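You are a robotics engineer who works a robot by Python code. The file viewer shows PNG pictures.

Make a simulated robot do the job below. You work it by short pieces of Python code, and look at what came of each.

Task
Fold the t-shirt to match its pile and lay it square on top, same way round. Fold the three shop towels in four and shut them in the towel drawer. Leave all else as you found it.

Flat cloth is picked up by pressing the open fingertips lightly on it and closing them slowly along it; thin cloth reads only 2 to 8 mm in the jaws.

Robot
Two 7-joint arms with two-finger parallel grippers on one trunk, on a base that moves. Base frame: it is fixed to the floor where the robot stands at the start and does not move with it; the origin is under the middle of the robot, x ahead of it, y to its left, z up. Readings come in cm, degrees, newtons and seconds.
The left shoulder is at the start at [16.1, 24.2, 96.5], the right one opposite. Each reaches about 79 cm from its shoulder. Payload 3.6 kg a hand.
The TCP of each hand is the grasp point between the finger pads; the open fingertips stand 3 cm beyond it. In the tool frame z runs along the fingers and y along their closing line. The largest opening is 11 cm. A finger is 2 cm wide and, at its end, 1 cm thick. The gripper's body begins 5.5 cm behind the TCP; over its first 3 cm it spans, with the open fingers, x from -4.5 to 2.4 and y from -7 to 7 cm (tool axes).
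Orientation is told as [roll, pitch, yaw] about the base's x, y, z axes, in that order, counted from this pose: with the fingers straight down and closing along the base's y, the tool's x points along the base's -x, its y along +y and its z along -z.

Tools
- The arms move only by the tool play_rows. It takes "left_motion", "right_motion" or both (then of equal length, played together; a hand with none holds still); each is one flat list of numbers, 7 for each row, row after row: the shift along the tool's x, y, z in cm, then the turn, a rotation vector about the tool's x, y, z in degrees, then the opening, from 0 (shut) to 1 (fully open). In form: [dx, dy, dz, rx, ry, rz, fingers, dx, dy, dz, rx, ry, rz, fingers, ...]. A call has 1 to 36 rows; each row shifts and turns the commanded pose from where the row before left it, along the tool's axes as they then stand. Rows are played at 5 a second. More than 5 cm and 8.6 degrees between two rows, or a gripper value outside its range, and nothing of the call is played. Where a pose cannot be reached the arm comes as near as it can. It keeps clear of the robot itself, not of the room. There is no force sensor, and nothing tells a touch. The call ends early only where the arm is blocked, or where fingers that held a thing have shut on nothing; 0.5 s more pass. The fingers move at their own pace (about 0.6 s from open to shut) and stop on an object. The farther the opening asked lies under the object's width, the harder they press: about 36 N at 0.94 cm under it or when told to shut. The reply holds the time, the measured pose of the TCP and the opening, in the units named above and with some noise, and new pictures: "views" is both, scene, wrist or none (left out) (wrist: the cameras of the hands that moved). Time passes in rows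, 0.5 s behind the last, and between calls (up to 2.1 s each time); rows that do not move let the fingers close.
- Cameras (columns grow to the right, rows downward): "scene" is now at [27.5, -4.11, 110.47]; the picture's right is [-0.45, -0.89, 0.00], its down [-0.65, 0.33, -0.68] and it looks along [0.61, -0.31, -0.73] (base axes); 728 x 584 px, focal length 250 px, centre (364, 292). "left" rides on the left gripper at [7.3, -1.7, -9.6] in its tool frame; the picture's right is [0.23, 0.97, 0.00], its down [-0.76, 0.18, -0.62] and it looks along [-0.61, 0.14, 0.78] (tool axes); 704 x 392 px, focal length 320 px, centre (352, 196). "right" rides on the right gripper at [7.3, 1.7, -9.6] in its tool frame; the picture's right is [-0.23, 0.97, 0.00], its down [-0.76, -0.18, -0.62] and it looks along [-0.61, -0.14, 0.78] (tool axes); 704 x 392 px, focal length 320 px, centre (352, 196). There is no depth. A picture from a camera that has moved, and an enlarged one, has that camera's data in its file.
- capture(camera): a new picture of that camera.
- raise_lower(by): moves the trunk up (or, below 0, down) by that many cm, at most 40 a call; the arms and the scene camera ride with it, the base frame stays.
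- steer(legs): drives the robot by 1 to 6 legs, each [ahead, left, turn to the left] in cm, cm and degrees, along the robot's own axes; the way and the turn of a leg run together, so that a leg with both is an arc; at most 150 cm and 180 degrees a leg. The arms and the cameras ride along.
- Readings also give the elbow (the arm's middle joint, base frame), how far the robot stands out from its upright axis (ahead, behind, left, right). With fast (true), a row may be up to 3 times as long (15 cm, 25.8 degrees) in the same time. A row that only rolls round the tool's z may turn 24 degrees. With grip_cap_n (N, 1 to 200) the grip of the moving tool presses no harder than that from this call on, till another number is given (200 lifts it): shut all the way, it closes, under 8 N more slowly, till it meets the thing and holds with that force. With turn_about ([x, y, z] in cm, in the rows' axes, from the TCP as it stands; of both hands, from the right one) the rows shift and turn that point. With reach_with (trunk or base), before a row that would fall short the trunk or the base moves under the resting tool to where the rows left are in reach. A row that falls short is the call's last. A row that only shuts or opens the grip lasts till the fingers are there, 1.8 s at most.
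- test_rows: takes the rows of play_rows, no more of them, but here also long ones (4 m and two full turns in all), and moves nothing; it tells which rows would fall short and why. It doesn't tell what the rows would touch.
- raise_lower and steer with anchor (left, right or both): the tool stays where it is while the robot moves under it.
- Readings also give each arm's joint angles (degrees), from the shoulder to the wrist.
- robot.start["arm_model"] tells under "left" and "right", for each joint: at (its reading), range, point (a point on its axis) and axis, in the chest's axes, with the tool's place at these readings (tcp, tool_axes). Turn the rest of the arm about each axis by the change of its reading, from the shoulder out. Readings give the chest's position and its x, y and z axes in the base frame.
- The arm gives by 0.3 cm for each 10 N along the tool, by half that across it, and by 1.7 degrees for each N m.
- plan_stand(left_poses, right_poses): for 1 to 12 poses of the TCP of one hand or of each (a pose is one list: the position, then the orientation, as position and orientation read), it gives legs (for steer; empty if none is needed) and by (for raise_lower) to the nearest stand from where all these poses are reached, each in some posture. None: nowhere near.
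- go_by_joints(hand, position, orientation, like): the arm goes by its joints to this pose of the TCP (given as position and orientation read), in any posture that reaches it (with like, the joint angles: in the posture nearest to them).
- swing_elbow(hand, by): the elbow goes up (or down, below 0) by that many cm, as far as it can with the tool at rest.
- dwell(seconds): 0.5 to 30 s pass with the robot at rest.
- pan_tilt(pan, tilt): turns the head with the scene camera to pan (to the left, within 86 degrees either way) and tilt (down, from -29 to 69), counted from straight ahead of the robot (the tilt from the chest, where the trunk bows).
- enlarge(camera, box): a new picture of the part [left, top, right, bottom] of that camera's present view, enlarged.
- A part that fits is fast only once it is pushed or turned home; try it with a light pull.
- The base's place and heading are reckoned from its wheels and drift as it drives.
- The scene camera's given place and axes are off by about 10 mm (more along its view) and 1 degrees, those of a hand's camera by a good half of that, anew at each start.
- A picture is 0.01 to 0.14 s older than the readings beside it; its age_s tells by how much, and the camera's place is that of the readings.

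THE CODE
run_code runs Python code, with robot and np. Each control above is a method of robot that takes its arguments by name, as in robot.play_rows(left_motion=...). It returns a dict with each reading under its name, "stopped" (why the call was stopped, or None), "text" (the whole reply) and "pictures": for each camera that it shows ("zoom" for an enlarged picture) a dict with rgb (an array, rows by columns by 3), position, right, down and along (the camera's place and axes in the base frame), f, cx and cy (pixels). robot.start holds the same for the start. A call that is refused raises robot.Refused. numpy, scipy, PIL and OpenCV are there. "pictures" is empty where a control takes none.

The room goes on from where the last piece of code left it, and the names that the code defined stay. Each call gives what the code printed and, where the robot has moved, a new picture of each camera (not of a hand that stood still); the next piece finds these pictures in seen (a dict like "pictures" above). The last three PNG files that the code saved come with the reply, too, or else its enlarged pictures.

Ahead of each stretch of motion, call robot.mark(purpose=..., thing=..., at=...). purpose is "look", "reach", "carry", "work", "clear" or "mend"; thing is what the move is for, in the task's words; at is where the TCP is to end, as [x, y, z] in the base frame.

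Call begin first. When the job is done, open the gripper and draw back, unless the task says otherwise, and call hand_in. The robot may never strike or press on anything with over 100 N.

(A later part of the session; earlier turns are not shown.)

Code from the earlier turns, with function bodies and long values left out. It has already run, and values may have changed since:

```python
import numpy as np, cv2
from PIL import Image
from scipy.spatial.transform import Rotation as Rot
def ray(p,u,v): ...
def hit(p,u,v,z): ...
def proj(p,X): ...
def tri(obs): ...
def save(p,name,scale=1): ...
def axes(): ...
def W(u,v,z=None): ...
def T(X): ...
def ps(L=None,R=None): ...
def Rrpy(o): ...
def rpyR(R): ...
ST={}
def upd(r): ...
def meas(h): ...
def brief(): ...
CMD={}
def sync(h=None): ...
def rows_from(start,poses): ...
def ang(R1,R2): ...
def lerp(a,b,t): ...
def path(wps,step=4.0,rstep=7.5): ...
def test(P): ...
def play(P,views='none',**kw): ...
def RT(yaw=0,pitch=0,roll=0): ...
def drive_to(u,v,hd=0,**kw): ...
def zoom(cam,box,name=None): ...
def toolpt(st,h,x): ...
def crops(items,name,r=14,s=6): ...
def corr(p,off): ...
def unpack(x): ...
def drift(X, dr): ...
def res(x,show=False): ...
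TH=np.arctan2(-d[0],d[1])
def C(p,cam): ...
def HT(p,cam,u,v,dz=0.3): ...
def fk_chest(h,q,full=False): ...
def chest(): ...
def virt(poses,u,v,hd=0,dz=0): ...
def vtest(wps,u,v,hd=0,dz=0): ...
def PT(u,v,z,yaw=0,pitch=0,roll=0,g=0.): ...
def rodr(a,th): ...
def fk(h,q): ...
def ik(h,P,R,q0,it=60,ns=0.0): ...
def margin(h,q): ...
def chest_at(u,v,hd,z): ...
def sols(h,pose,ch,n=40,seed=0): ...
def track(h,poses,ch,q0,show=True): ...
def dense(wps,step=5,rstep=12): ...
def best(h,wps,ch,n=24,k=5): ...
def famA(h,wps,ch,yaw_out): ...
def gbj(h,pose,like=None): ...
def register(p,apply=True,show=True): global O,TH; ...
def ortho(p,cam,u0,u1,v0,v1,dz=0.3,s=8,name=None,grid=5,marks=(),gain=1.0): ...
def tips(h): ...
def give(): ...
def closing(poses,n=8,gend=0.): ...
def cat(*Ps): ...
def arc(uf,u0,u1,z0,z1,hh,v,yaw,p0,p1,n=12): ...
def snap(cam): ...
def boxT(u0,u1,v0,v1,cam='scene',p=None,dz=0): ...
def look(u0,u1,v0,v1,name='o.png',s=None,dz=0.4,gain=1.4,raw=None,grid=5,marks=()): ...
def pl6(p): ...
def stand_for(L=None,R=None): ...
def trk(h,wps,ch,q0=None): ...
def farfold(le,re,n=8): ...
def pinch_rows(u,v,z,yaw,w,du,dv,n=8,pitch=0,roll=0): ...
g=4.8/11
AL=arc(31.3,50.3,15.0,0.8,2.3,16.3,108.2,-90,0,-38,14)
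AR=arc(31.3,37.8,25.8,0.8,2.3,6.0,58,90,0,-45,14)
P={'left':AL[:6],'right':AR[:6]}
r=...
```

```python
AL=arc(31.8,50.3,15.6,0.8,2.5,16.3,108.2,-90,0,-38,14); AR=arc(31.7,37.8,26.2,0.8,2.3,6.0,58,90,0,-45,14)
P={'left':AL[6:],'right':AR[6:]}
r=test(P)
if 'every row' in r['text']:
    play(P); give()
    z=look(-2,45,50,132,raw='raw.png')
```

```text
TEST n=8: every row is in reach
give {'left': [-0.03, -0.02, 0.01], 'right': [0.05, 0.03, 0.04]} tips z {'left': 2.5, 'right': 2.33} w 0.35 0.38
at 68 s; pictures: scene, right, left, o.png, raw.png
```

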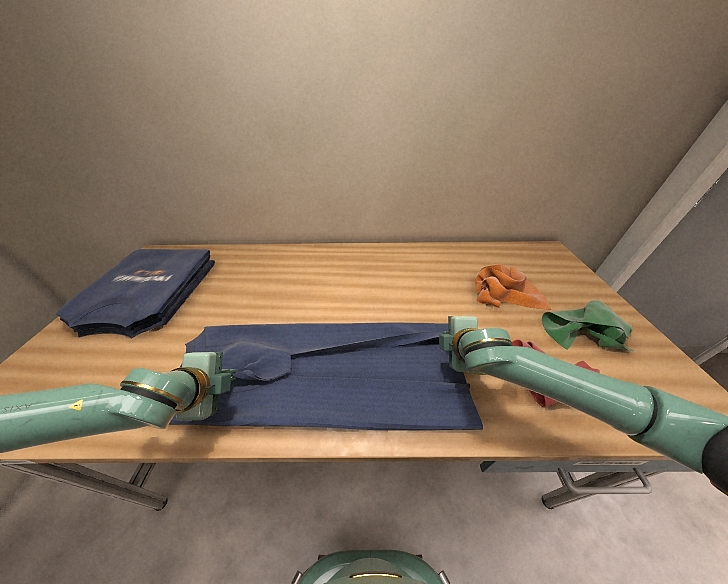

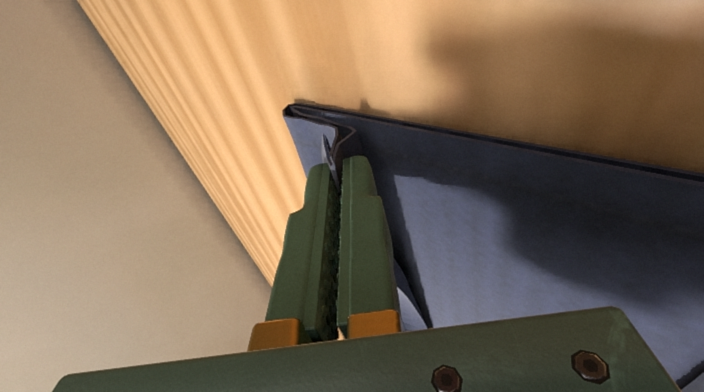

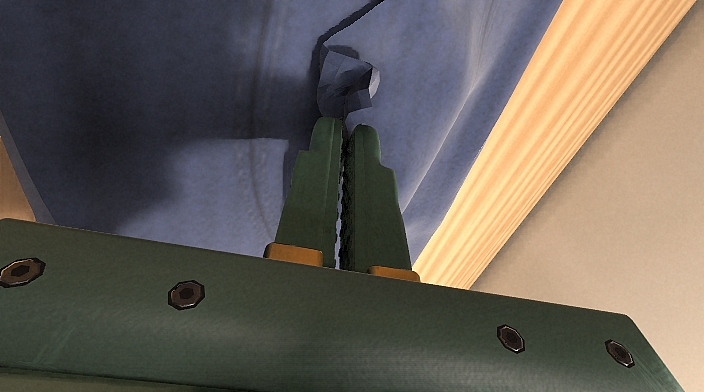

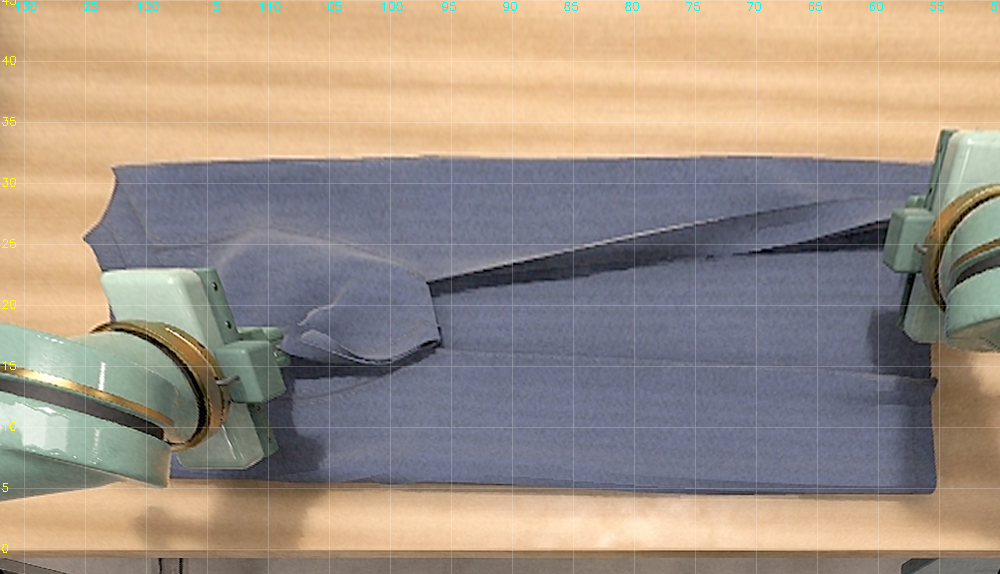

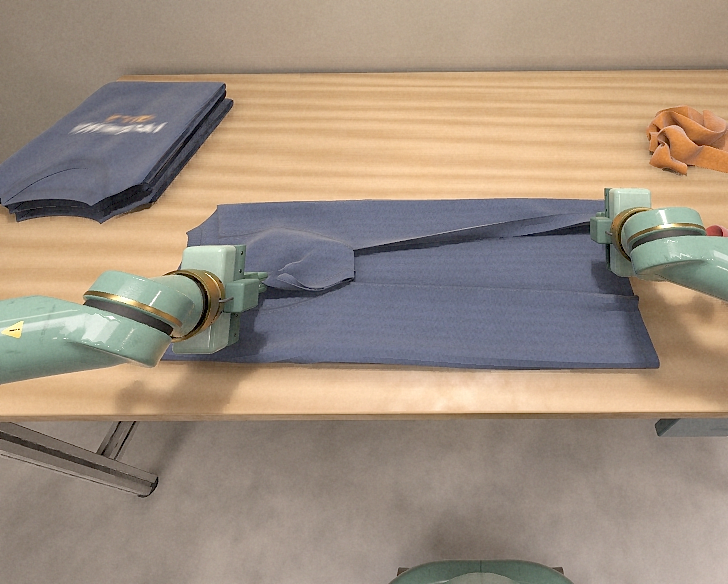

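```python
robot.mark(purpose='clear',thing='t-shirt, far side',at=list(PT(8,112,12)[0]))
gl,gr=2.5/11,2.2/11
P=path({'left':[PT(15.6,108.2,2.7,-90,-36,g=gl),PT(15,108.2,2.6,-90,-32,g=gl),PT(12,108.2,2.0,-90,-16,g=gl),PT(7.5,108.2,1.8,-90,0,g=gl),PT(8,112,11,-65,0,g=5/11)],
        'right':[PT(26.1,58,2.6,90,-43,g=gr),PT(25.5,58,2.3,90,-37,g=gr),PT(22.5,58,1.35,90,-16,g=gr),PT(18.3,58,1.05,90,0,g=gr),PT(20,61,11,115,0,g=5/11)]},[2,2,1.5,1.5,4])
r=test(P)
if 'every row' in r['text']:
    play(P); give()
    z=look(-2,45,50,132,raw='raw.png')
```

```text
TEST n=12: every row is in reach
give {'left': [0.0, 0.06, 0.03], 'right': [-0.05, -0.03, 0.04]} tips z {'left': 11.03, 'right': 11.04} w 4.99 5.05
at 71 s; pictures: scene, right, left, o.png, raw.png
```

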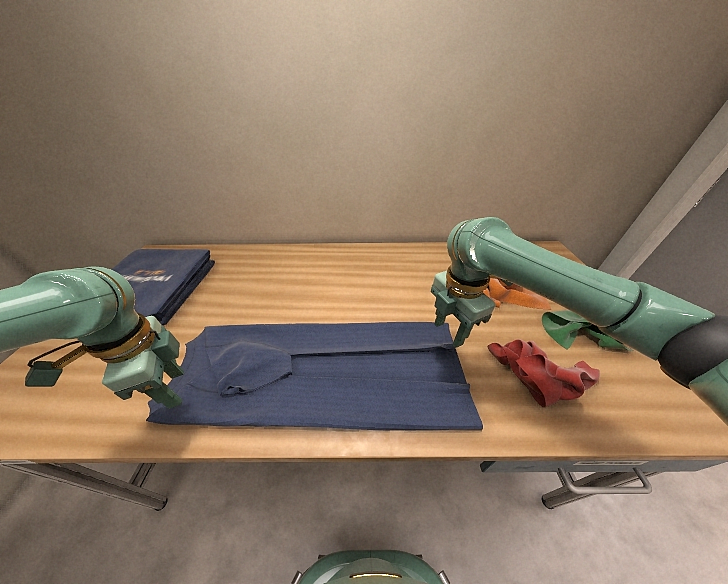

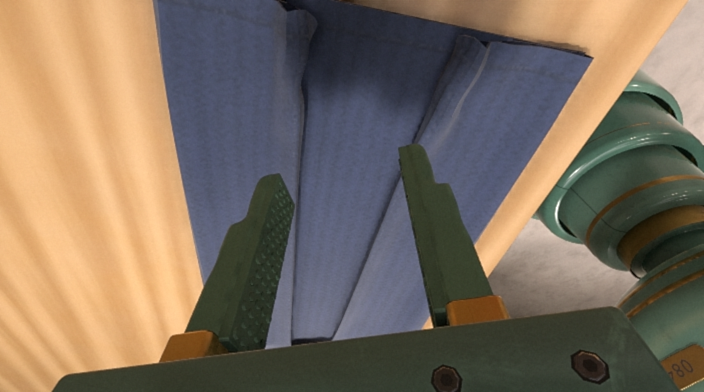

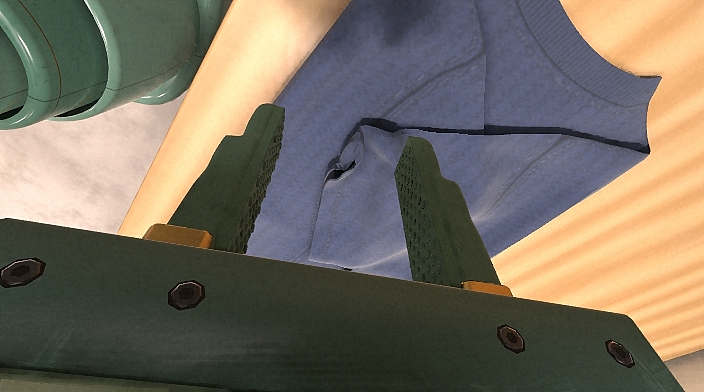

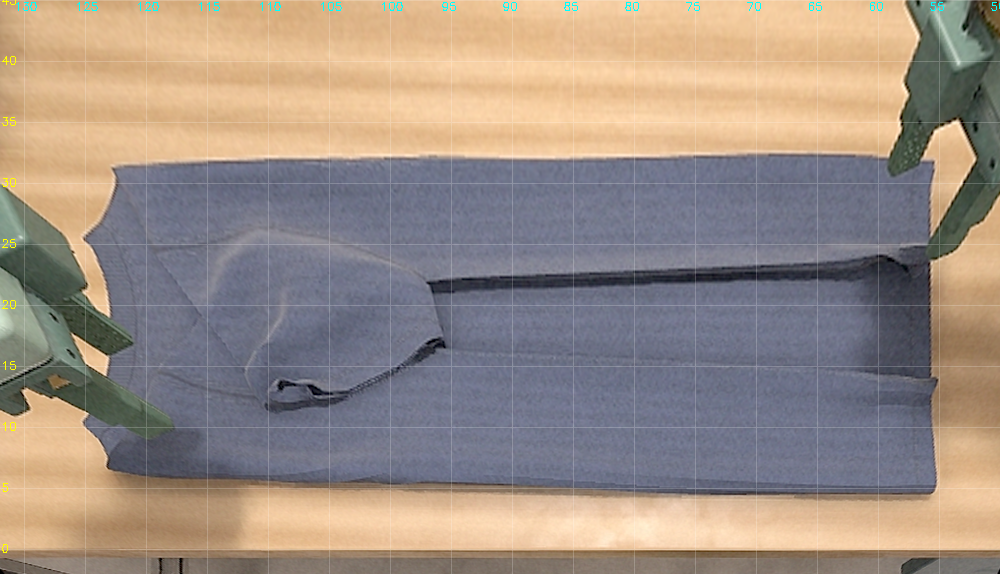

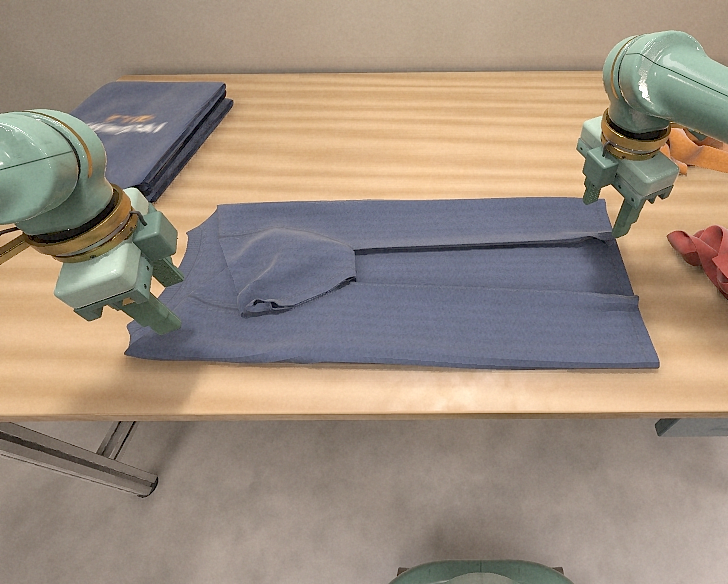

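```python
def chest_at(u,v,hd,z):
    x=np.interp(z,[97.2,120.3,127.2,140],[14.4,4.9,3.1,1]); b=np.interp(z,[97.2,120.3,127.2,140],[23.5,7.7,4.7,0])
    Rz=Rot.from_euler('z',np.degrees(TH)+hd,degrees=True).as_matrix()
    return W(u,v,z)+Rz@[x,0,0],Rz@Rot.from_euler('y',b,degrees=True).as_matrix()
def half(u,yaw):
    A=[PT(u,122,6,yaw),PT(u,119.6,0,yaw),PT(u,116,12,yaw,0,3),PT(u,106,25,yaw,0,10)]
    B=[PT(u,72,25,yaw,0,10),PT(u,63,15,yaw,0,25),PT(u,59.3,3,yaw,0,38),PT(u,52,2.5,yaw,0,0),PT(u,57,0.5,yaw)]
    return A,B
LA,LB=half(8.3,0); RA,RB=half(29.2,180)
qL=[60,50,-70,105,100,-105,85]; qR=[70,35,-70,85,100,-105,-85]
for hd in (0,15,25):
  for bu in (-20,-24,-28):
    print(hd,bu,[(bv,round(trk('left',LA,chest_at(bu,bv,hd,120),qL)),round(trk('right',RA,chest_at(bu,bv,hd,120),qR)),'|',round(trk('left',LB,chest_at(bu,bv-34,hd,120),qL)),round(trk('right',RB,chest_at(bu,bv-34,hd,120),qR))) for bv in (88,96,104,112)])
```

```text
0 -20 [(88, -4, -85, '|', 2, 1), (96, -3, -79, '|', 0, 20), (104, -1, -11, '|', -10, 32), (112, 7, 12, '|', -25, 29)]
0 -24 [(88, 3, -88, '|', 10, -11), (96, 4, -95, '|', 0, 15), (104, 8, -113, '|', -11, 30), (112, 13, 6, '|', -27, 30)]
0 -28 [(88, 11, -41, '|', 12, -17), (96, 13, -32, '|', 1, 6), (104, 15, -88, '|', -13, 25), (112, 13, -118, '|', -33, 32)]
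15 -20 [(88, 8, -111, '|', 0, 28), (96, 10, -8, '|', -9, 32), (104, 13, 20, '|', -22, 28), (112, 3, 27, '|', -35, 27)]
15 -24 [(88, 17, -24, '|', 0, 25), (96, 17, -15, '|', -10, 34), (104, 15, 16, '|', -24, 30), (112, 3, 27, '|', -37, 27)]
15 -28 [(88, 20, -23, '|', -1, 20), (96, 18, -13, '|', -13, 35), (104, 16, 6, '|', -27, 31), (112, 2, 28, '|', -40, 28)]
25 -20 [(88, 18, -13, '|', -4, 29), (96, 17, 19, '|', -17, 23), (104, 9, 28, '|', -29, 19), (112, -5, 24, '|', -41, 14)]
25 -24 [(88, 20, -11, '|', -6, 35), (96, 18, 14, '|', -19, 32), (104, 7, 29, '|', -31, 28), (112, -7, 26, '|', -43, 15)]
25 -28 [(88, 21, -64, '|', -8, 37), (96, 19, -71, '|', -21, 33), (104, 5, 29, '|', -34, 29), (112, -9, 27, '|', -46, 18)]
at 71 s; pictures: none, as the robot has not moved
```

```python
def halfB(u,yaw):
    A=[PT(u,57.5,6,yaw),PT(u,59.6,0,yaw),PT(u,63,12,yaw,0,-3),PT(u,71,23,yaw,0,-6)]
    B=[PT(u,107,23,yaw,0,-6),PT(u,115,14,yaw,0,-15),PT(u,119,3,yaw,0,-20),PT(u,122,1,yaw,0,-12),PT(u,119,1,yaw,0,-12),PT(u,112,18,yaw,0,-5),PT(u,98,32,yaw,0,0)]
    return A,B
LA,LB=halfB(8.5,0); RA,RB=halfB(28.8,180)
for hd in (5,12,18):
  for bu in (-21,-25):
    print(hd,bu,[(bv,round(trk('left',LA,chest_at(bu,bv,hd,120),qL)),round(trk('right',RA,chest_at(bu,bv,hd,120),qR)),'|',round(trk('left',LB,chest_at(bu,bv+36,hd,120),qL)),round(trk('right',RB,chest_at(bu,bv+36,hd,120),qR))) for bv in (64,70,76,82)])
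```

```text
5 -21 [(64, 12, 23, '|', 2, -114), (70, 8, 24, '|', 5, -82), (76, -4, 24, '|', 6, 8), (82, -15, 24, '|', -6, 11)]
5 -25 [(64, 19, 18, '|', 9, -102), (70, 8, 26, '|', 10, -114), (76, -5, 25, '|', 5, -7), (82, -16, 26, '|', -7, 12)]
12 -21 [(64, 12, 23, '|', 9, -117), (70, 1, 23, '|', 9, 4), (76, -11, 23, '|', -2, 10), (82, -21, 23, '|', -11, 9)]
12 -25 [(64, 12, 25, '|', 10, -114), (70, 0, 24, '|', 10, -111), (76, -12, 24, '|', -3, 11), (82, -23, 25, '|', -13, 11)]
18 -21 [(64, 6, 23, '|', 9, -89), (70, -5, 23, '|', 5, 9), (76, -16, 22, '|', -6, 8), (82, -26, 22, '|', -16, 6)]
18 -25 [(64, 6, 24, '|', 10, -11), (70, -7, 24, '|', 3, 11), (76, -17, 24, '|', -8, 10), (82, -27, 23, '|', -18, 9)]
at 71 s; pictures: none, as the robot has not moved
```

```python
def vtest2(parts):
    """parts: list of (wps, (u,v,hd))"""
    hs=list(parts[0][0]); kw={h+'_motion':rows_from(CMD[h],sum((virt(w[h],*s) for w,s in parts),[])) for h in hs}
    try: print([s for w,s in parts],robot.test_rows(**kw)['text'])
    except robot.Refused as e: print('ref',e)
for bu,bv,hd,ride in ((-24,66,8,36),(-24,66,8,40),(-24,64,12,40),(-26,64,12,40),(-22,68,8,40)):
    vtest2([({'left':LA,'right':RA},(bu,bv,hd)),({'left':LB,'right':RB},(bu,bv+ride,hd))])
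```

```text
[(-24, 66, 8), (-24, 102, 8)] right hand would fall short: row 7, 8, 9, 10 (row 7: joint 2 at its end (1 is at the shoulder); short by 11.3 cm and 5.0 degrees; another posture of the arm reaches the last pose; with reach_with the robot looks for a place from which the rows are in reach)
[(-24, 66, 8), (-24, 106, 8)] right hand would fall short: row 7, 8, 9 (row 7: joint 2 at its end (1 is at the shoulder); short by 4.8 cm and 2.0 degrees; another posture of the arm reaches the last pose; with reach_with the robot looks for a place from which the rows are in reach)
[(-24, 64, 12), (-24, 104, 12)] right hand would fall short: row 7, 8, 9 (row 7: joint 2 at its end (1 is at the shoulder); short by 3.9 cm and 2.0 degrees; another posture of the arm reaches the last pose; with reach_with the robot looks for a place from which the rows are in reach)
[(-26, 64, 12), (-26, 104, 12)] right hand would fall short: row 7, 8, 9 (row 7: joint 2 at its end (1 is at the shoulder); short by 6.5 cm and 3.0 degrees; another posture of the arm reaches the last pose; with reach_with the robot looks for a place from which the rows are in reach)
[(-22, 68, 8), (-22, 108, 8)] right hand would fall short: row 8 (row 8: joint 2 at its end (1 is at the shoulder); short by 1.2 cm and 3.0 degrees; another posture of the arm reaches the last pose; with reach_with the robot looks for a place from which the rows are in reach)
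at 71 s; pictures: scene
```

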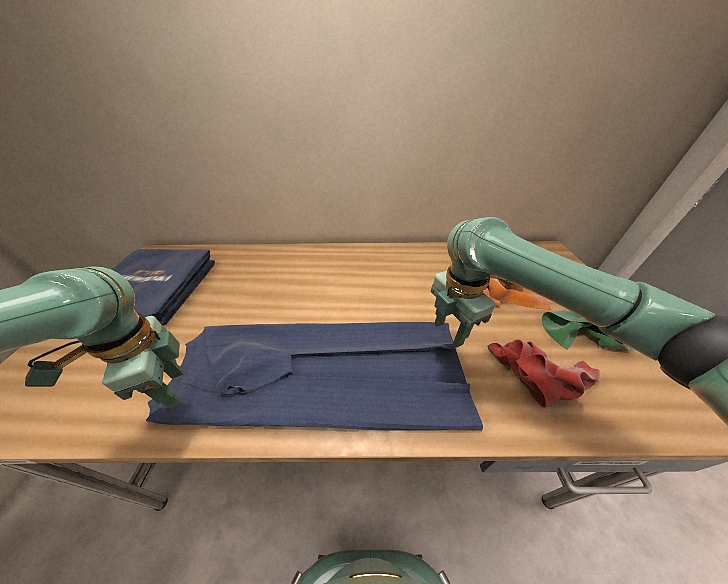

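```python
def halfB(u,yaw,ride,lean=15):
    v0=89.3-ride/2; v1=89.3+ride/2; zz=np.sqrt(29**2-(ride/2)**2)
    A=[PT(u,57.5,6,yaw),PT(u,59.6,0,yaw),PT(u,62,10,yaw,0,-3),PT(u,v0,zz,yaw,0,-6)]
    B=[PT(u,v1,zz,yaw,0,-6),PT(u,116.5,10,yaw,0,-lean*.8),PT(u,119,3,yaw,0,-lean),PT(u,122,1,yaw,0,-12),PT(u,119,1,yaw,0,-12),PT(u,112,18,yaw,0,-5),PT(u,98,32,yaw,0,0)]
    return A,B
for bu,bv,hd,ride in ((-22,66,10,44),(-21,65,12,44),(-23,66,10,46),(-20,66,12,42)):
    LA,LB=halfB(8.5,0,ride); RA,RB=halfB(28.8,180,ride)
    vtest2([({'left':LA,'right':RA},(bu,bv,hd)),({'left':LB,'right':RB},(bu,bv+ride,hd))])
print('pile stands')
for pitch in (-45,-70):
    stand_for([PT(61,158,37,-90,pitch),PT(34,158,7,-90,-70)],[PT(61,138,37,90,pitch),PT(34,138,7,90,-70)])
```

```text
[(-22, 66, 10), (-22, 110, 10)] every row is in reach
[(-21, 65, 12), (-21, 109, 12)] left hand would fall short: row 1, 2, 3, 4, 5, 6, 7, 8, 10, 11 (row 1: the arm would meet the robot's body; short by 9.9 cm and 10.0 degrees; another posture of the arm reaches the last pose; with reach_with the robot looks for a place from which the rows are in reach)
[(-23, 66, 10), (-23, 112, 10)] every row is in reach
[(-20, 66, 12), (-20, 108, 12)] left hand would fall short: row 1, 2, 3, 4, 5, 6, 10, 11 (row 1: the arm would meet the robot's body; short by 14.8 cm and 15.0 degrees; another posture of the arm reaches the last pose; with reach_with the robot looks for a place from which the rows are in reach)
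pile stands
legs: None
by: None
legs: [[15.0, 60.0, 0.0]]
by: 0.0
  -> stand [-14.32 137.24] hd 0.0 chest z 120.28
at 71 s; pictures: scene
```

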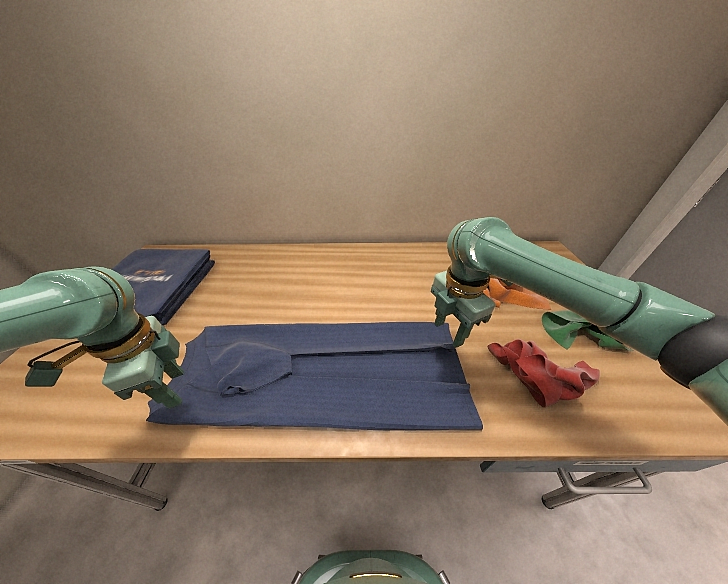

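```python
robot.mark(purpose='reach',thing='t-shirt, hem corners',at=list(PT(8.5,57.5,4)[0]))
r=drive_to(-23,66,10); print(r['stopped'])
s=snap('scene'); register(s); brief()
z=look(-2,45,45,125,raw='raw.png')
g=4.6/11
P=path({'left':[PT(8.3,62,8,-8,g=g),PT(8.3,57.3,3.5,0,g=g)],'right':[PT(28.6,58,8,172,g=g),PT(28.6,57.3,3.5,180,g=g)]},[4.5,3])
r=test(P)
```

```text
None
reg [0.04 0.   0.18] {'F': (54, -0.0), 'B': (57, 0.04)}
t 72.5 stopped None
left T [  7.37 107.17  96.05] o [0.0, 0.0, -78.3] w 4.99 q [99.9, 77.7, -102.7, 125.7, 113.8, -97.3, 13.0] elb [-16.84 122.45 119.8 ]
right T [28.32 59.12 95.97] o [0.0, -0.1, 101.8] w 5.05 q [75.0, 34.2, -68.4, 99.0, 117.0, -125.6, -11.2] elb [ 15.88  33.42 110.5 ]
base [52.04, 23.89, -13.6] [-22.82  66.33] chest [-18.27  67.18 120.28] bow 7.7 travel [-31.6, 44.7] out [56.0, 31.0, 61.0, 47.0]
TEST n=14: every row is in reach
at 72 s; pictures: scene, right, left, o.png, raw.png
```

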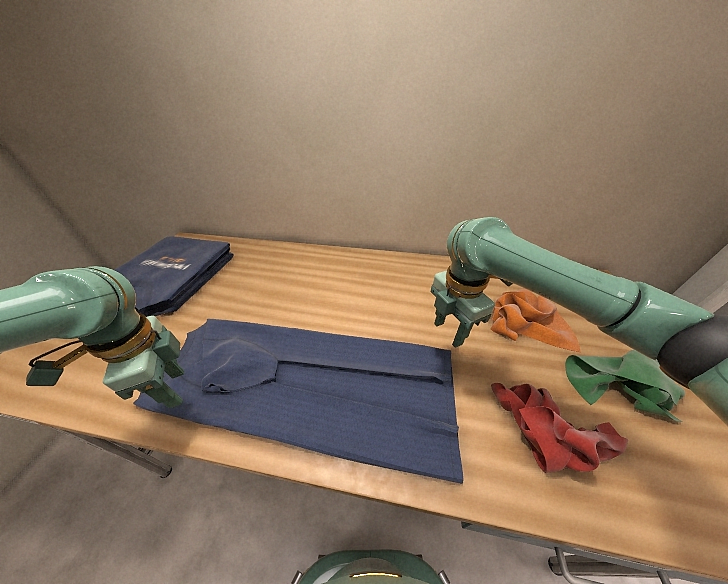

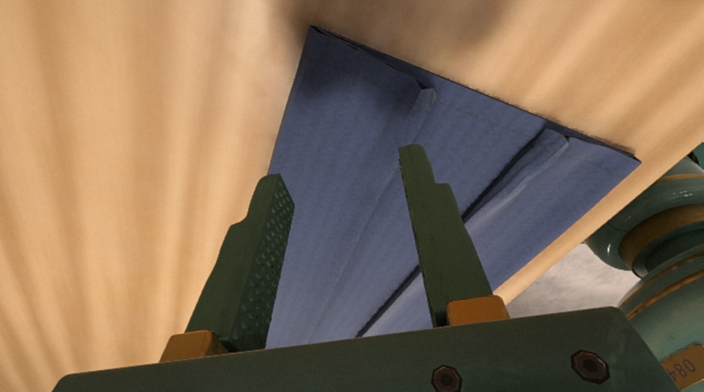

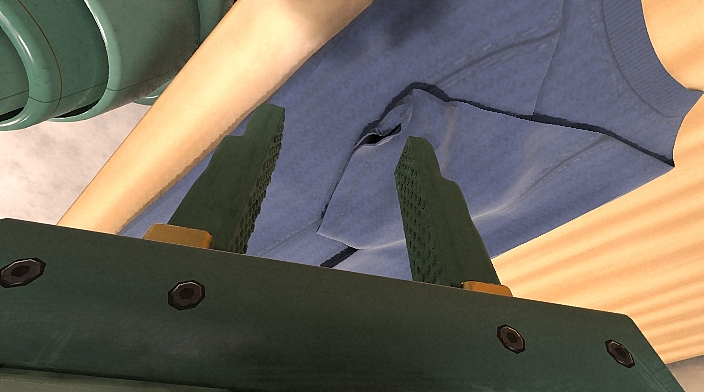

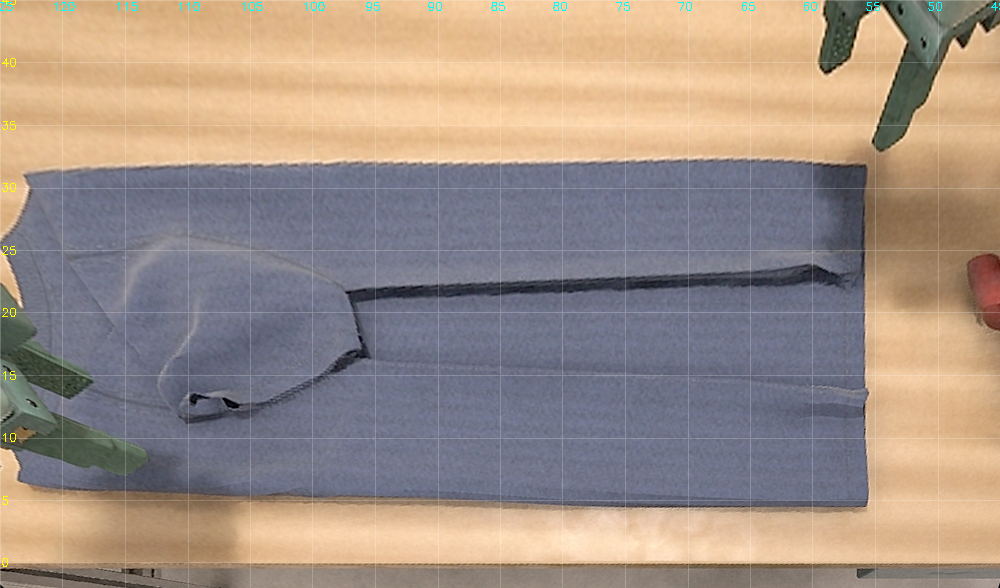

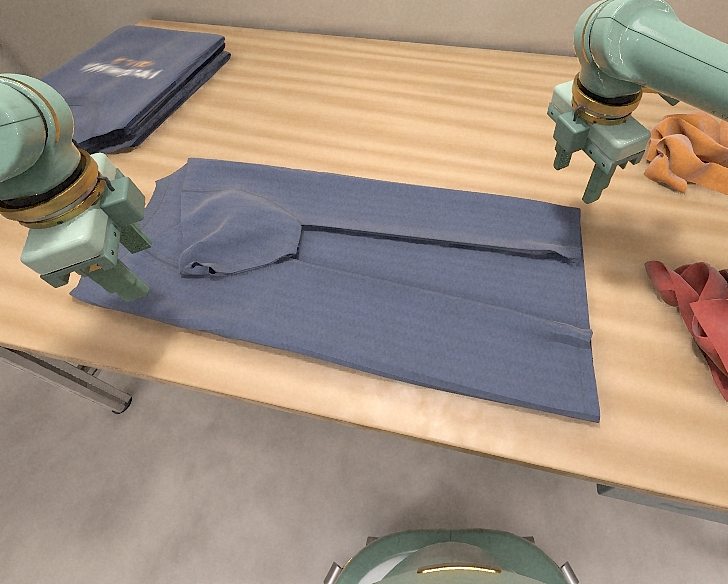

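```python
P=path({'left':[PT(8.3,62,8,-8,g=g),PT(8.3,57.5,3.5,0,g=g),PT(8.3,57.5,1,0,g=g),PT(8.3,57.5,0.1,0,g=g)],'right':[PT(28.6,58,8,172,g=g),PT(28.6,57.5,3.5,180,g=g),PT(28.6,57.5,1,180,g=g),PT(28.6,57.5,0.1,180,g=g)]},[4.5,3,1.3,.5])
r=test(P)
if 'every row' in r['text']: play(P); give(); brief()
```

```text
TEST n=18: every row is in reach
give {'left': [-0.11, 0.09, 0.18], 'right': [-0.06, 0.08, 0.32]} tips z {'left': 0.28, 'right': 0.42} w 4.7 4.73
t 76.4 stopped None
left T [ 8.16 57.54 85.28] o [0.0, -0.1, -23.8] w 4.7 q [88.7, -17.7, -112.4, 88.0, 105.5, -83.2, 122.3] elb [  9.28  84.67 114.4 ]
right T [28.51 57.55 85.42] o [-0.3, 0.3, 156.2] w 4.73 q [54.3, 30.7, -56.1, 93.1, 95.4, -121.2, -79.5] elb [ 11.54  34.13 101.88]
base [52.03, 23.93, -13.6] [-22.84  66.37] chest [-18.44  67.25 120.28] bow 7.6 travel [-31.6, 44.7] out [59.0, 31.0, 31.0, 46.0]
at 76 s; pictures: scene, right, left
```

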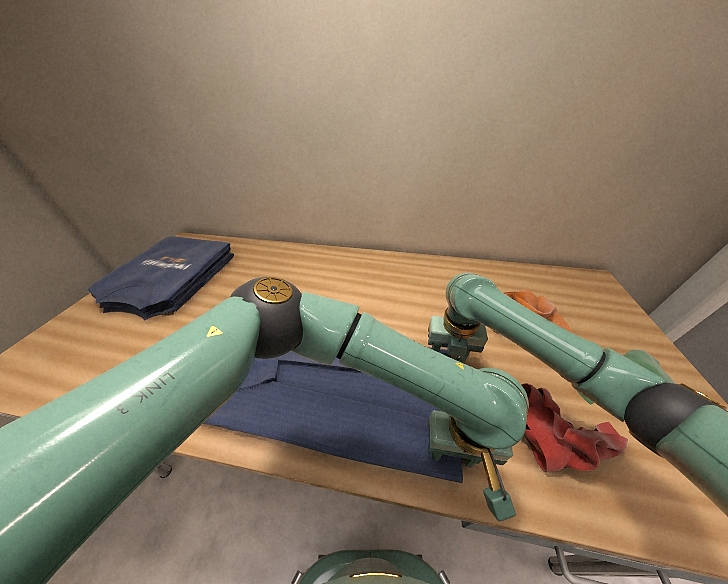

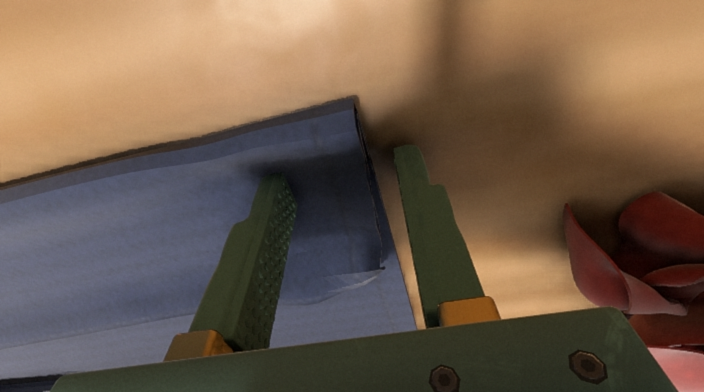

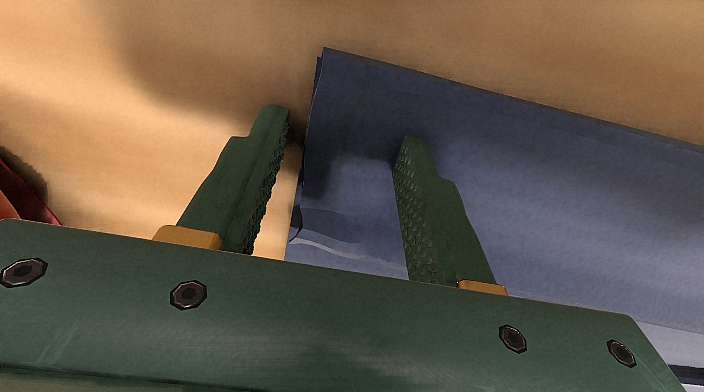

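```python
robot.mark(purpose='work',thing='t-shirt, fold the hem up to the shoulders',at=list(PT(8.6,119,3)[0]))
P={'left':pinch_rows(8.3,57.5,0.05,0,4.7,0,2.0),'right':pinch_rows(28.6,57.5,0.1,180,4.7,0,2.0)}
play(P); give()
def zg(cam,box,name,gain=1.6):
    z=zoom(cam,box); Image.fromarray((255*(z['rgb']/255.)**(1/gain)).astype(np.uint8)).save(name); return z
zg('right',[200,60,520,238],'zr.png'); zg('left',[190,20,510,198],'zl.png');
```

```text
give {'left': [-0.14, 0.0, 0.23], 'right': [-0.05, -0.03, 0.32]} tips z {'left': 0.28, 'right': 0.42} w 0.35 0.7
at 78 s; pictures: scene, right, left, zr.png, zl.png
```

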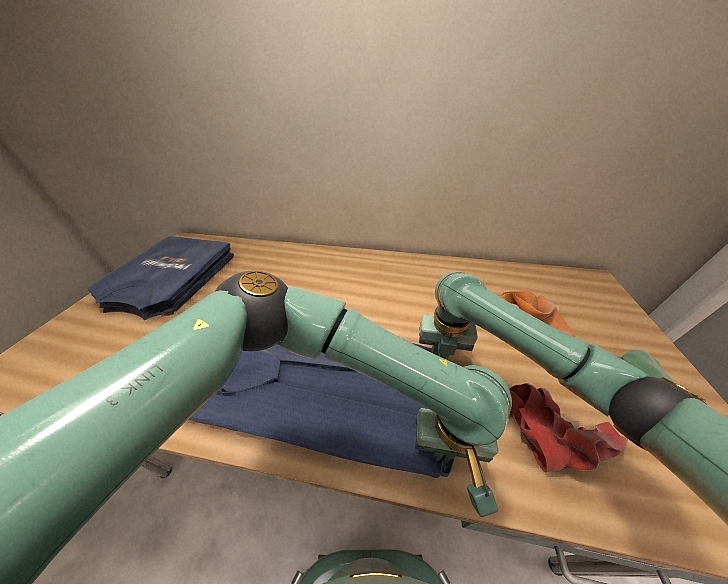

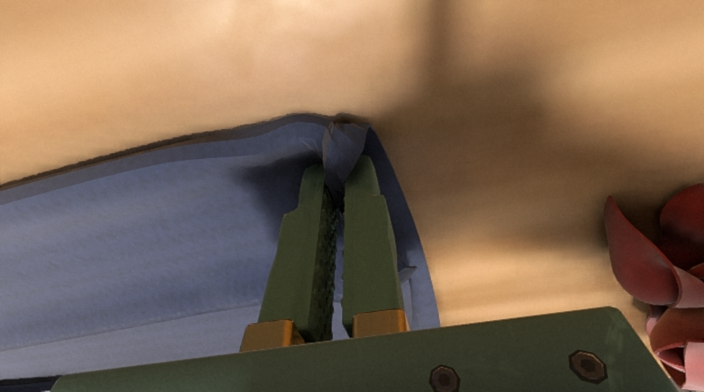

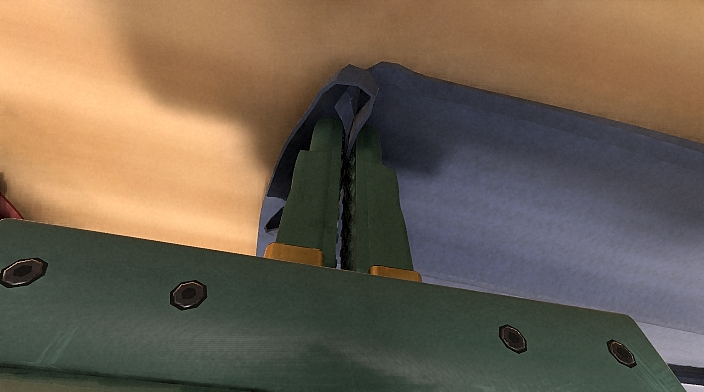

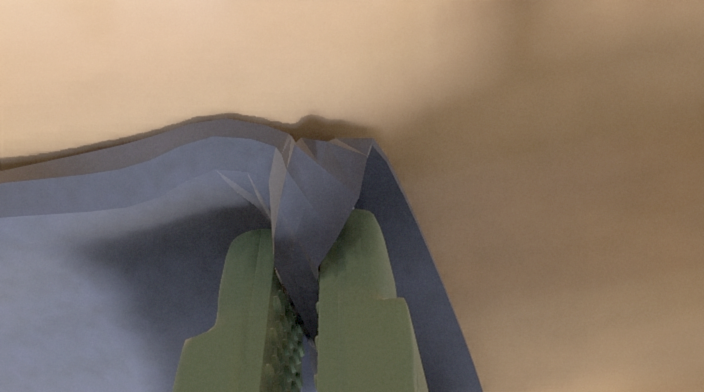

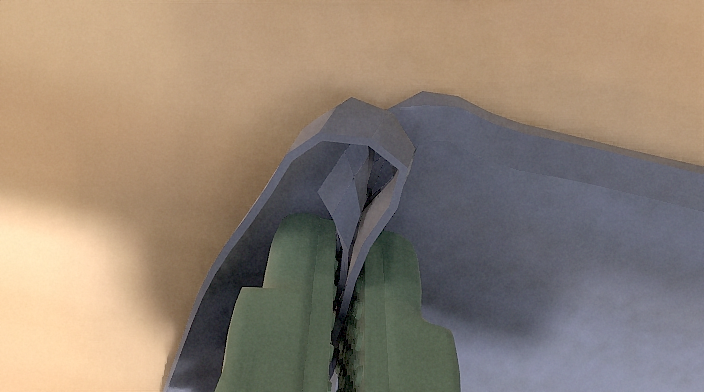

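```python
P=path({'left':[PT(8.4,60,2.5,0),PT(8.4,62.5,10,0,0,-3),PT(8.4,66.8,18,0,0,-6)],'right':[PT(28.7,60,2.5,180),PT(28.7,62.5,10,180,0,-3),PT(28.7,66.8,18,180,0,-6)]},[1.5,3,3])
r=test(P)
if 'every row' in r['text']: play(P); give()
```

```text
TEST n=9: every row is in reach
give {'left': [-0.04, 0.08, -0.02], 'right': [-0.02, 0.09, 0.05]} tips z {'left': 17.98, 'right': 18.05} w 0.35 0.35
at 81 s; pictures: scene, right, left
```

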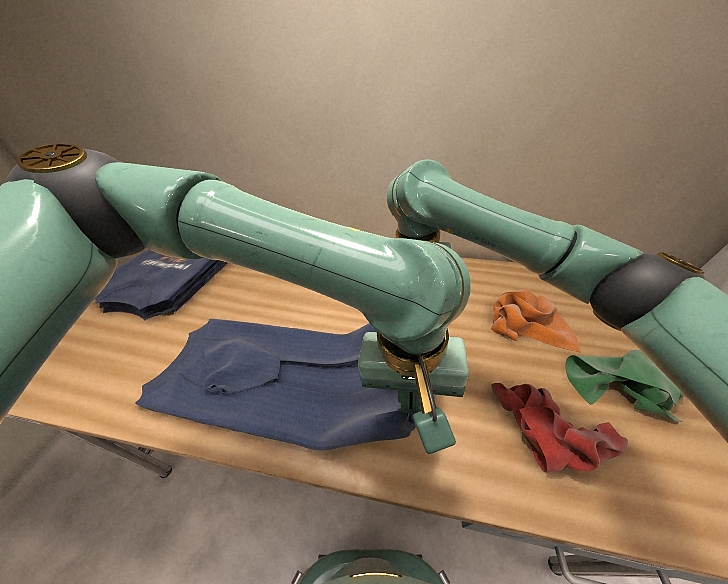

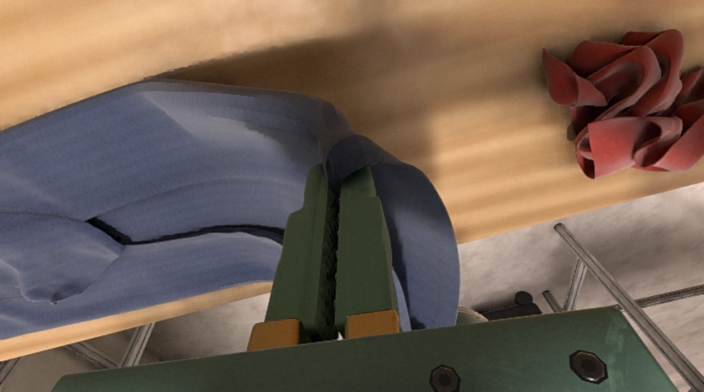

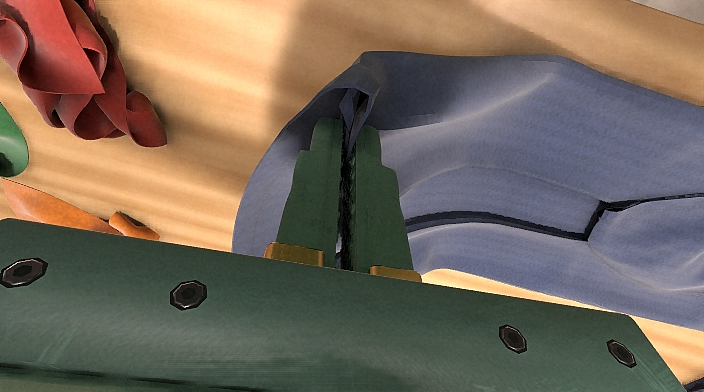

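```python
b=T(ST['robot x, y, heading'][:2]); hd=ST['robot x, y, heading'][2]-np.degrees(TH)
r=drive_to(b[0],b[1]+44,hd); print(r['stopped'])
s=snap('scene'); register(s); brief()
z=look(-2,45,70,135,raw='raw.png')
```

```text
None
reg [ 0.28 -1.47  0.29] {'F': (42, 0.01), 'B': (11, -0.13), 'L': (31, 0.0)}
t 84.0 stopped None
left T [  7.93 113.01 102.93] o [-5.8, -0.1, -23.1] w 0.35 q [110.5, 6.6, -97.1, 116.4, 123.8, -87.6, 123.7] elb [  8.78 143.58 126.69]
right T [ 28.29 113.04 103.03] o [5.9, 0.0, 156.5] w 0.35 q [88.2, 17.8, -73.1, 85.7, 132.1, -139.9, -50.5] elb [ 18.63  88.47 115.91]
base [69.39, 64.22, -13.1] [-23.25 112.01] chest [-18.71 113.03 120.33] bow 7.7 travel [-31.7, 44.6] out [61.0, 30.0, 31.0, 38.0]
at 84 s; pictures: scene, right, left, o.png, raw.png
```

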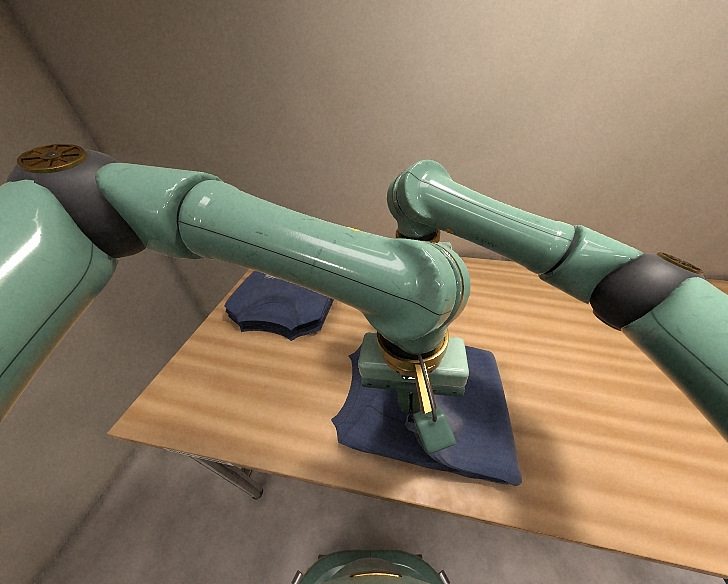

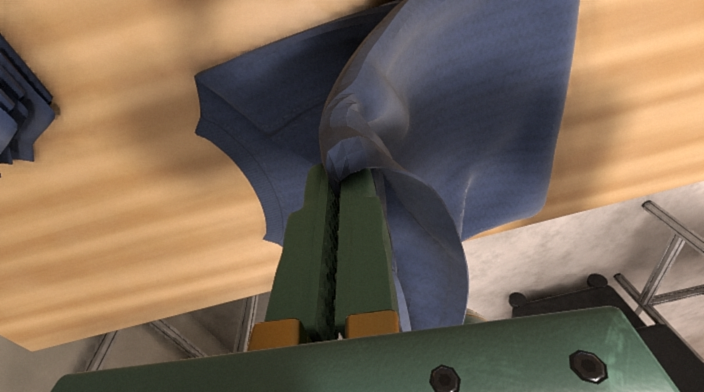

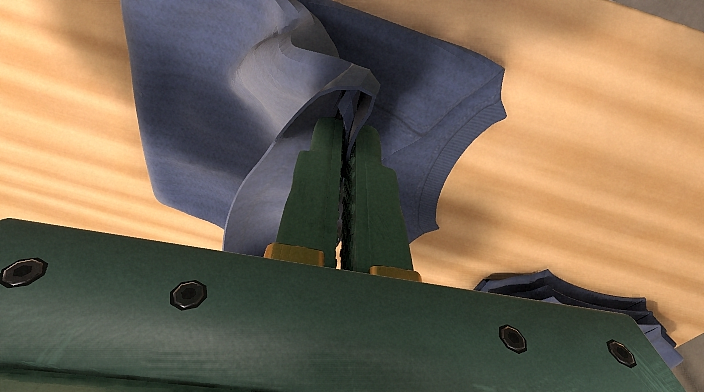

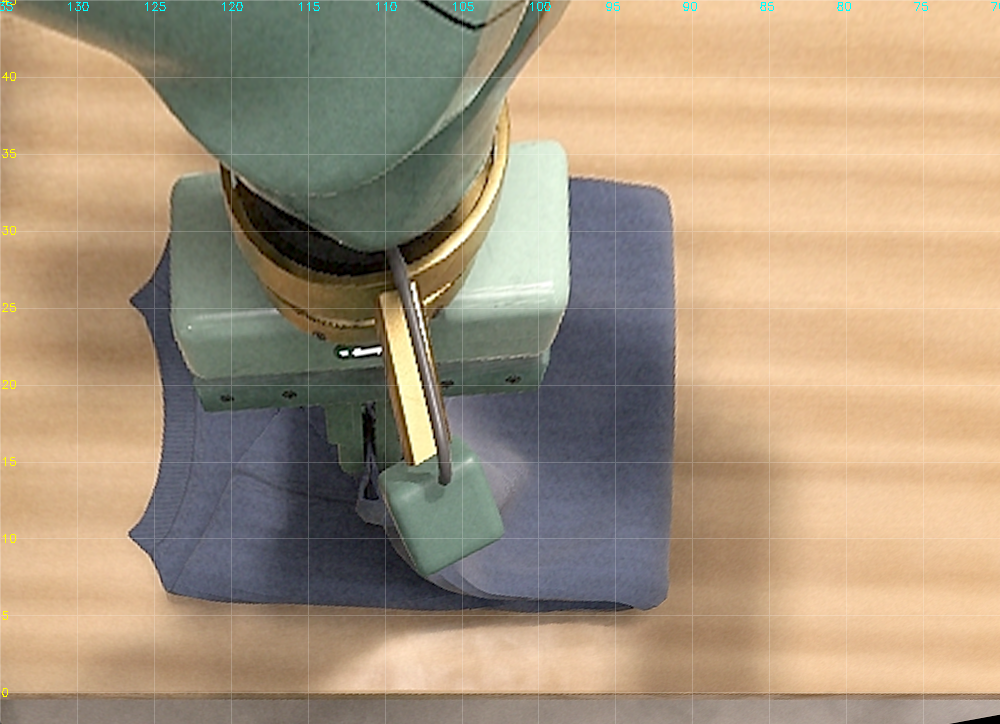

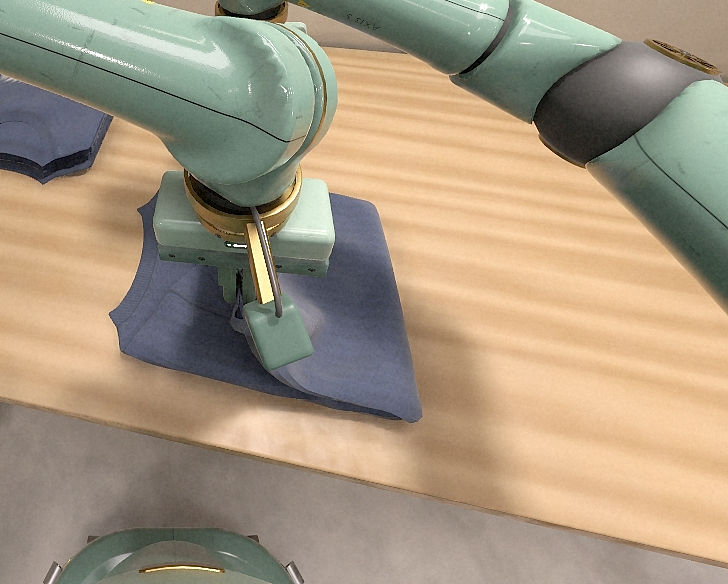

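```python
P=path({'left':[PT(8.4,117.5,10.5,0,0,-12),PT(8.6,120.2,3.6,0,0,-20)],'right':[PT(28.8,117.5,10.5,180,0,-12),PT(28.9,120.2,3.6,180,0,-20)]},[2.5,2])
r=test(P)
if 'every row' in r['text']: play(P); give(); brief()
z=look(-2,45,80,135,raw='raw.png',dz=1.2)
```

```text
TEST n=8: every row is in reach
give {'left': [0.02, 0.07, 0.03], 'right': [0.01, 0.14, 0.05]} tips z {'left': 3.63, 'right': 3.65} w 0.35 0.32
t 87.0 stopped None
left T [  8.59 121.3   88.45] o [-20.0, 0.0, -23.4] w 0.35 q [83.0, 30.9, -102.7, 122.2, 90.1, -70.9, 102.9] elb [  3.   155.45 112.4 ]
right T [ 28.85 121.35  88.47] o [19.9, 0.0, 156.9] w 0.32 q [76.1, -10.7, -77.0, 44.2, 101.8, -130.9, -69.6] elb [ 13.76 103.24 109.59]
base [69.38, 64.18, -13.1] [-23.25 111.97] chest [-18.7  113.11 120.35] bow 7.7 travel [-31.7, 44.6] out [64.0, 30.0, 44.0, 30.0]
at 87 s; pictures: scene, right, left, o.png, raw.png
```

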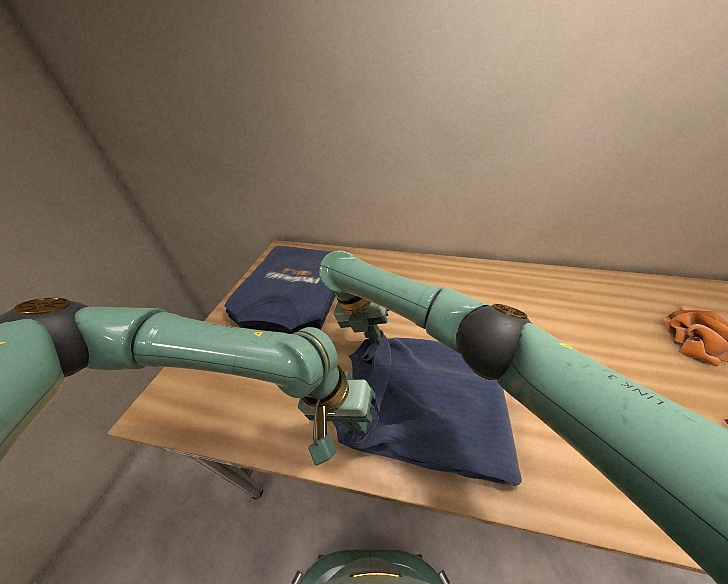

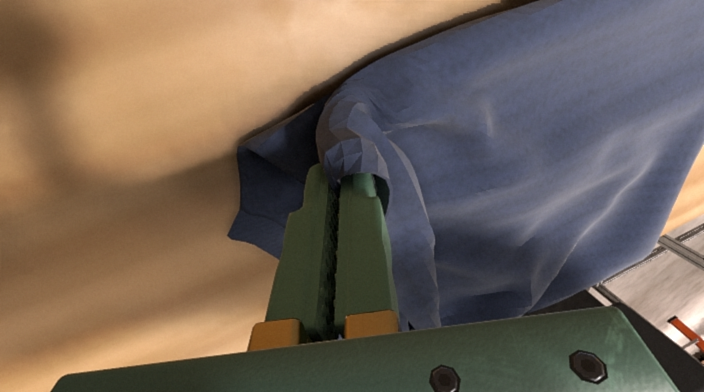

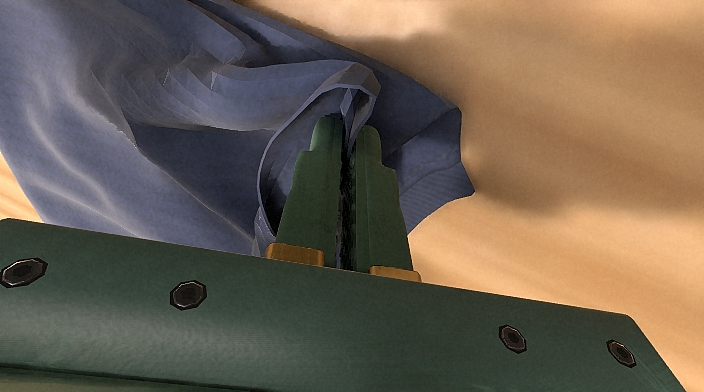

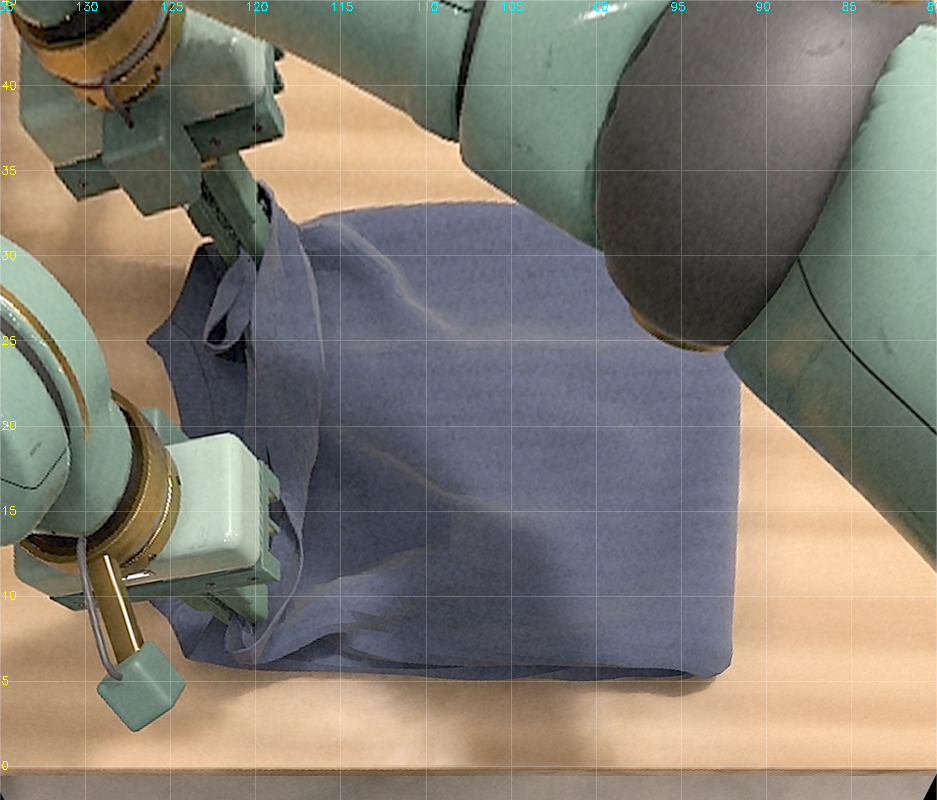

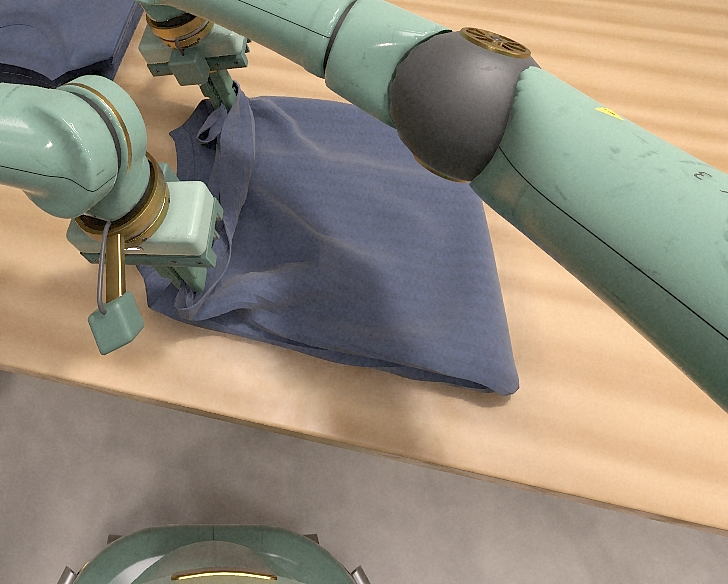

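```python
robot.mark(purpose='clear',thing='t-shirt, hem',at=list(PT(8.6,123,10)[0]))
g=2.2/11
P=path({'left':[PT(8.3,121.0,2.8,0,0,-22),PT(8.3,121.3,2.8,0,0,-22,g=g),PT(8.3,122,2.7,0,0,-20,g=g),PT(8.3,126.5,2.4,0,0,-4,g=g),PT(8.3,126,9,0,0,0,g=g)],
        'right':[PT(29.2,121.0,2.8,180,0,-22),PT(29.2,121.3,2.8,180,0,-22,g=g),PT(29.2,122,2.7,180,0,-20,g=g),PT(29.2,126.5,2.4,180,0,-4,g=g),PT(29,126,9,180,0,0,g=g)]},[2,2,2,1.5,3.5])
r=test(P)
if 'every row' in r['text']:
    play(P); give(); brief()
    z=look(-2,45,80,135,raw='raw.png',dz=1.2)
```

```text
TEST n=8: every row is in reach
give {'left': [0.09, 0.05, 0.0], 'right': [-0.02, 0.1, 0.09]} tips z {'left': 9.0, 'right': 9.09} w 2.26 2.23
t 89.2 stopped None
left T [  8.36 126.08  94.  ] o [0.0, -0.2, -23.3] w 2.26 q [100.8, 26.5, -107.9, 126.5, 108.5, -89.5, 116.5] elb [  5.36 153.77 120.82]
right T [ 28.94 126.09  94.09] o [-0.1, 0.3, 156.9] w 2.23 q [78.1, -5.1, -69.0, 57.6, 102.0, -120.1, -71.6] elb [ 15.54 100.41 110.79]
base [69.38, 64.19, -13.1] [-23.25 111.98] chest [-18.69 113.1  120.34] bow 7.7 travel [-31.7, 44.6] out [64.0, 30.0, 42.0, 30.0]
at 89 s; pictures: scene, right, left, o.png, raw.png
```

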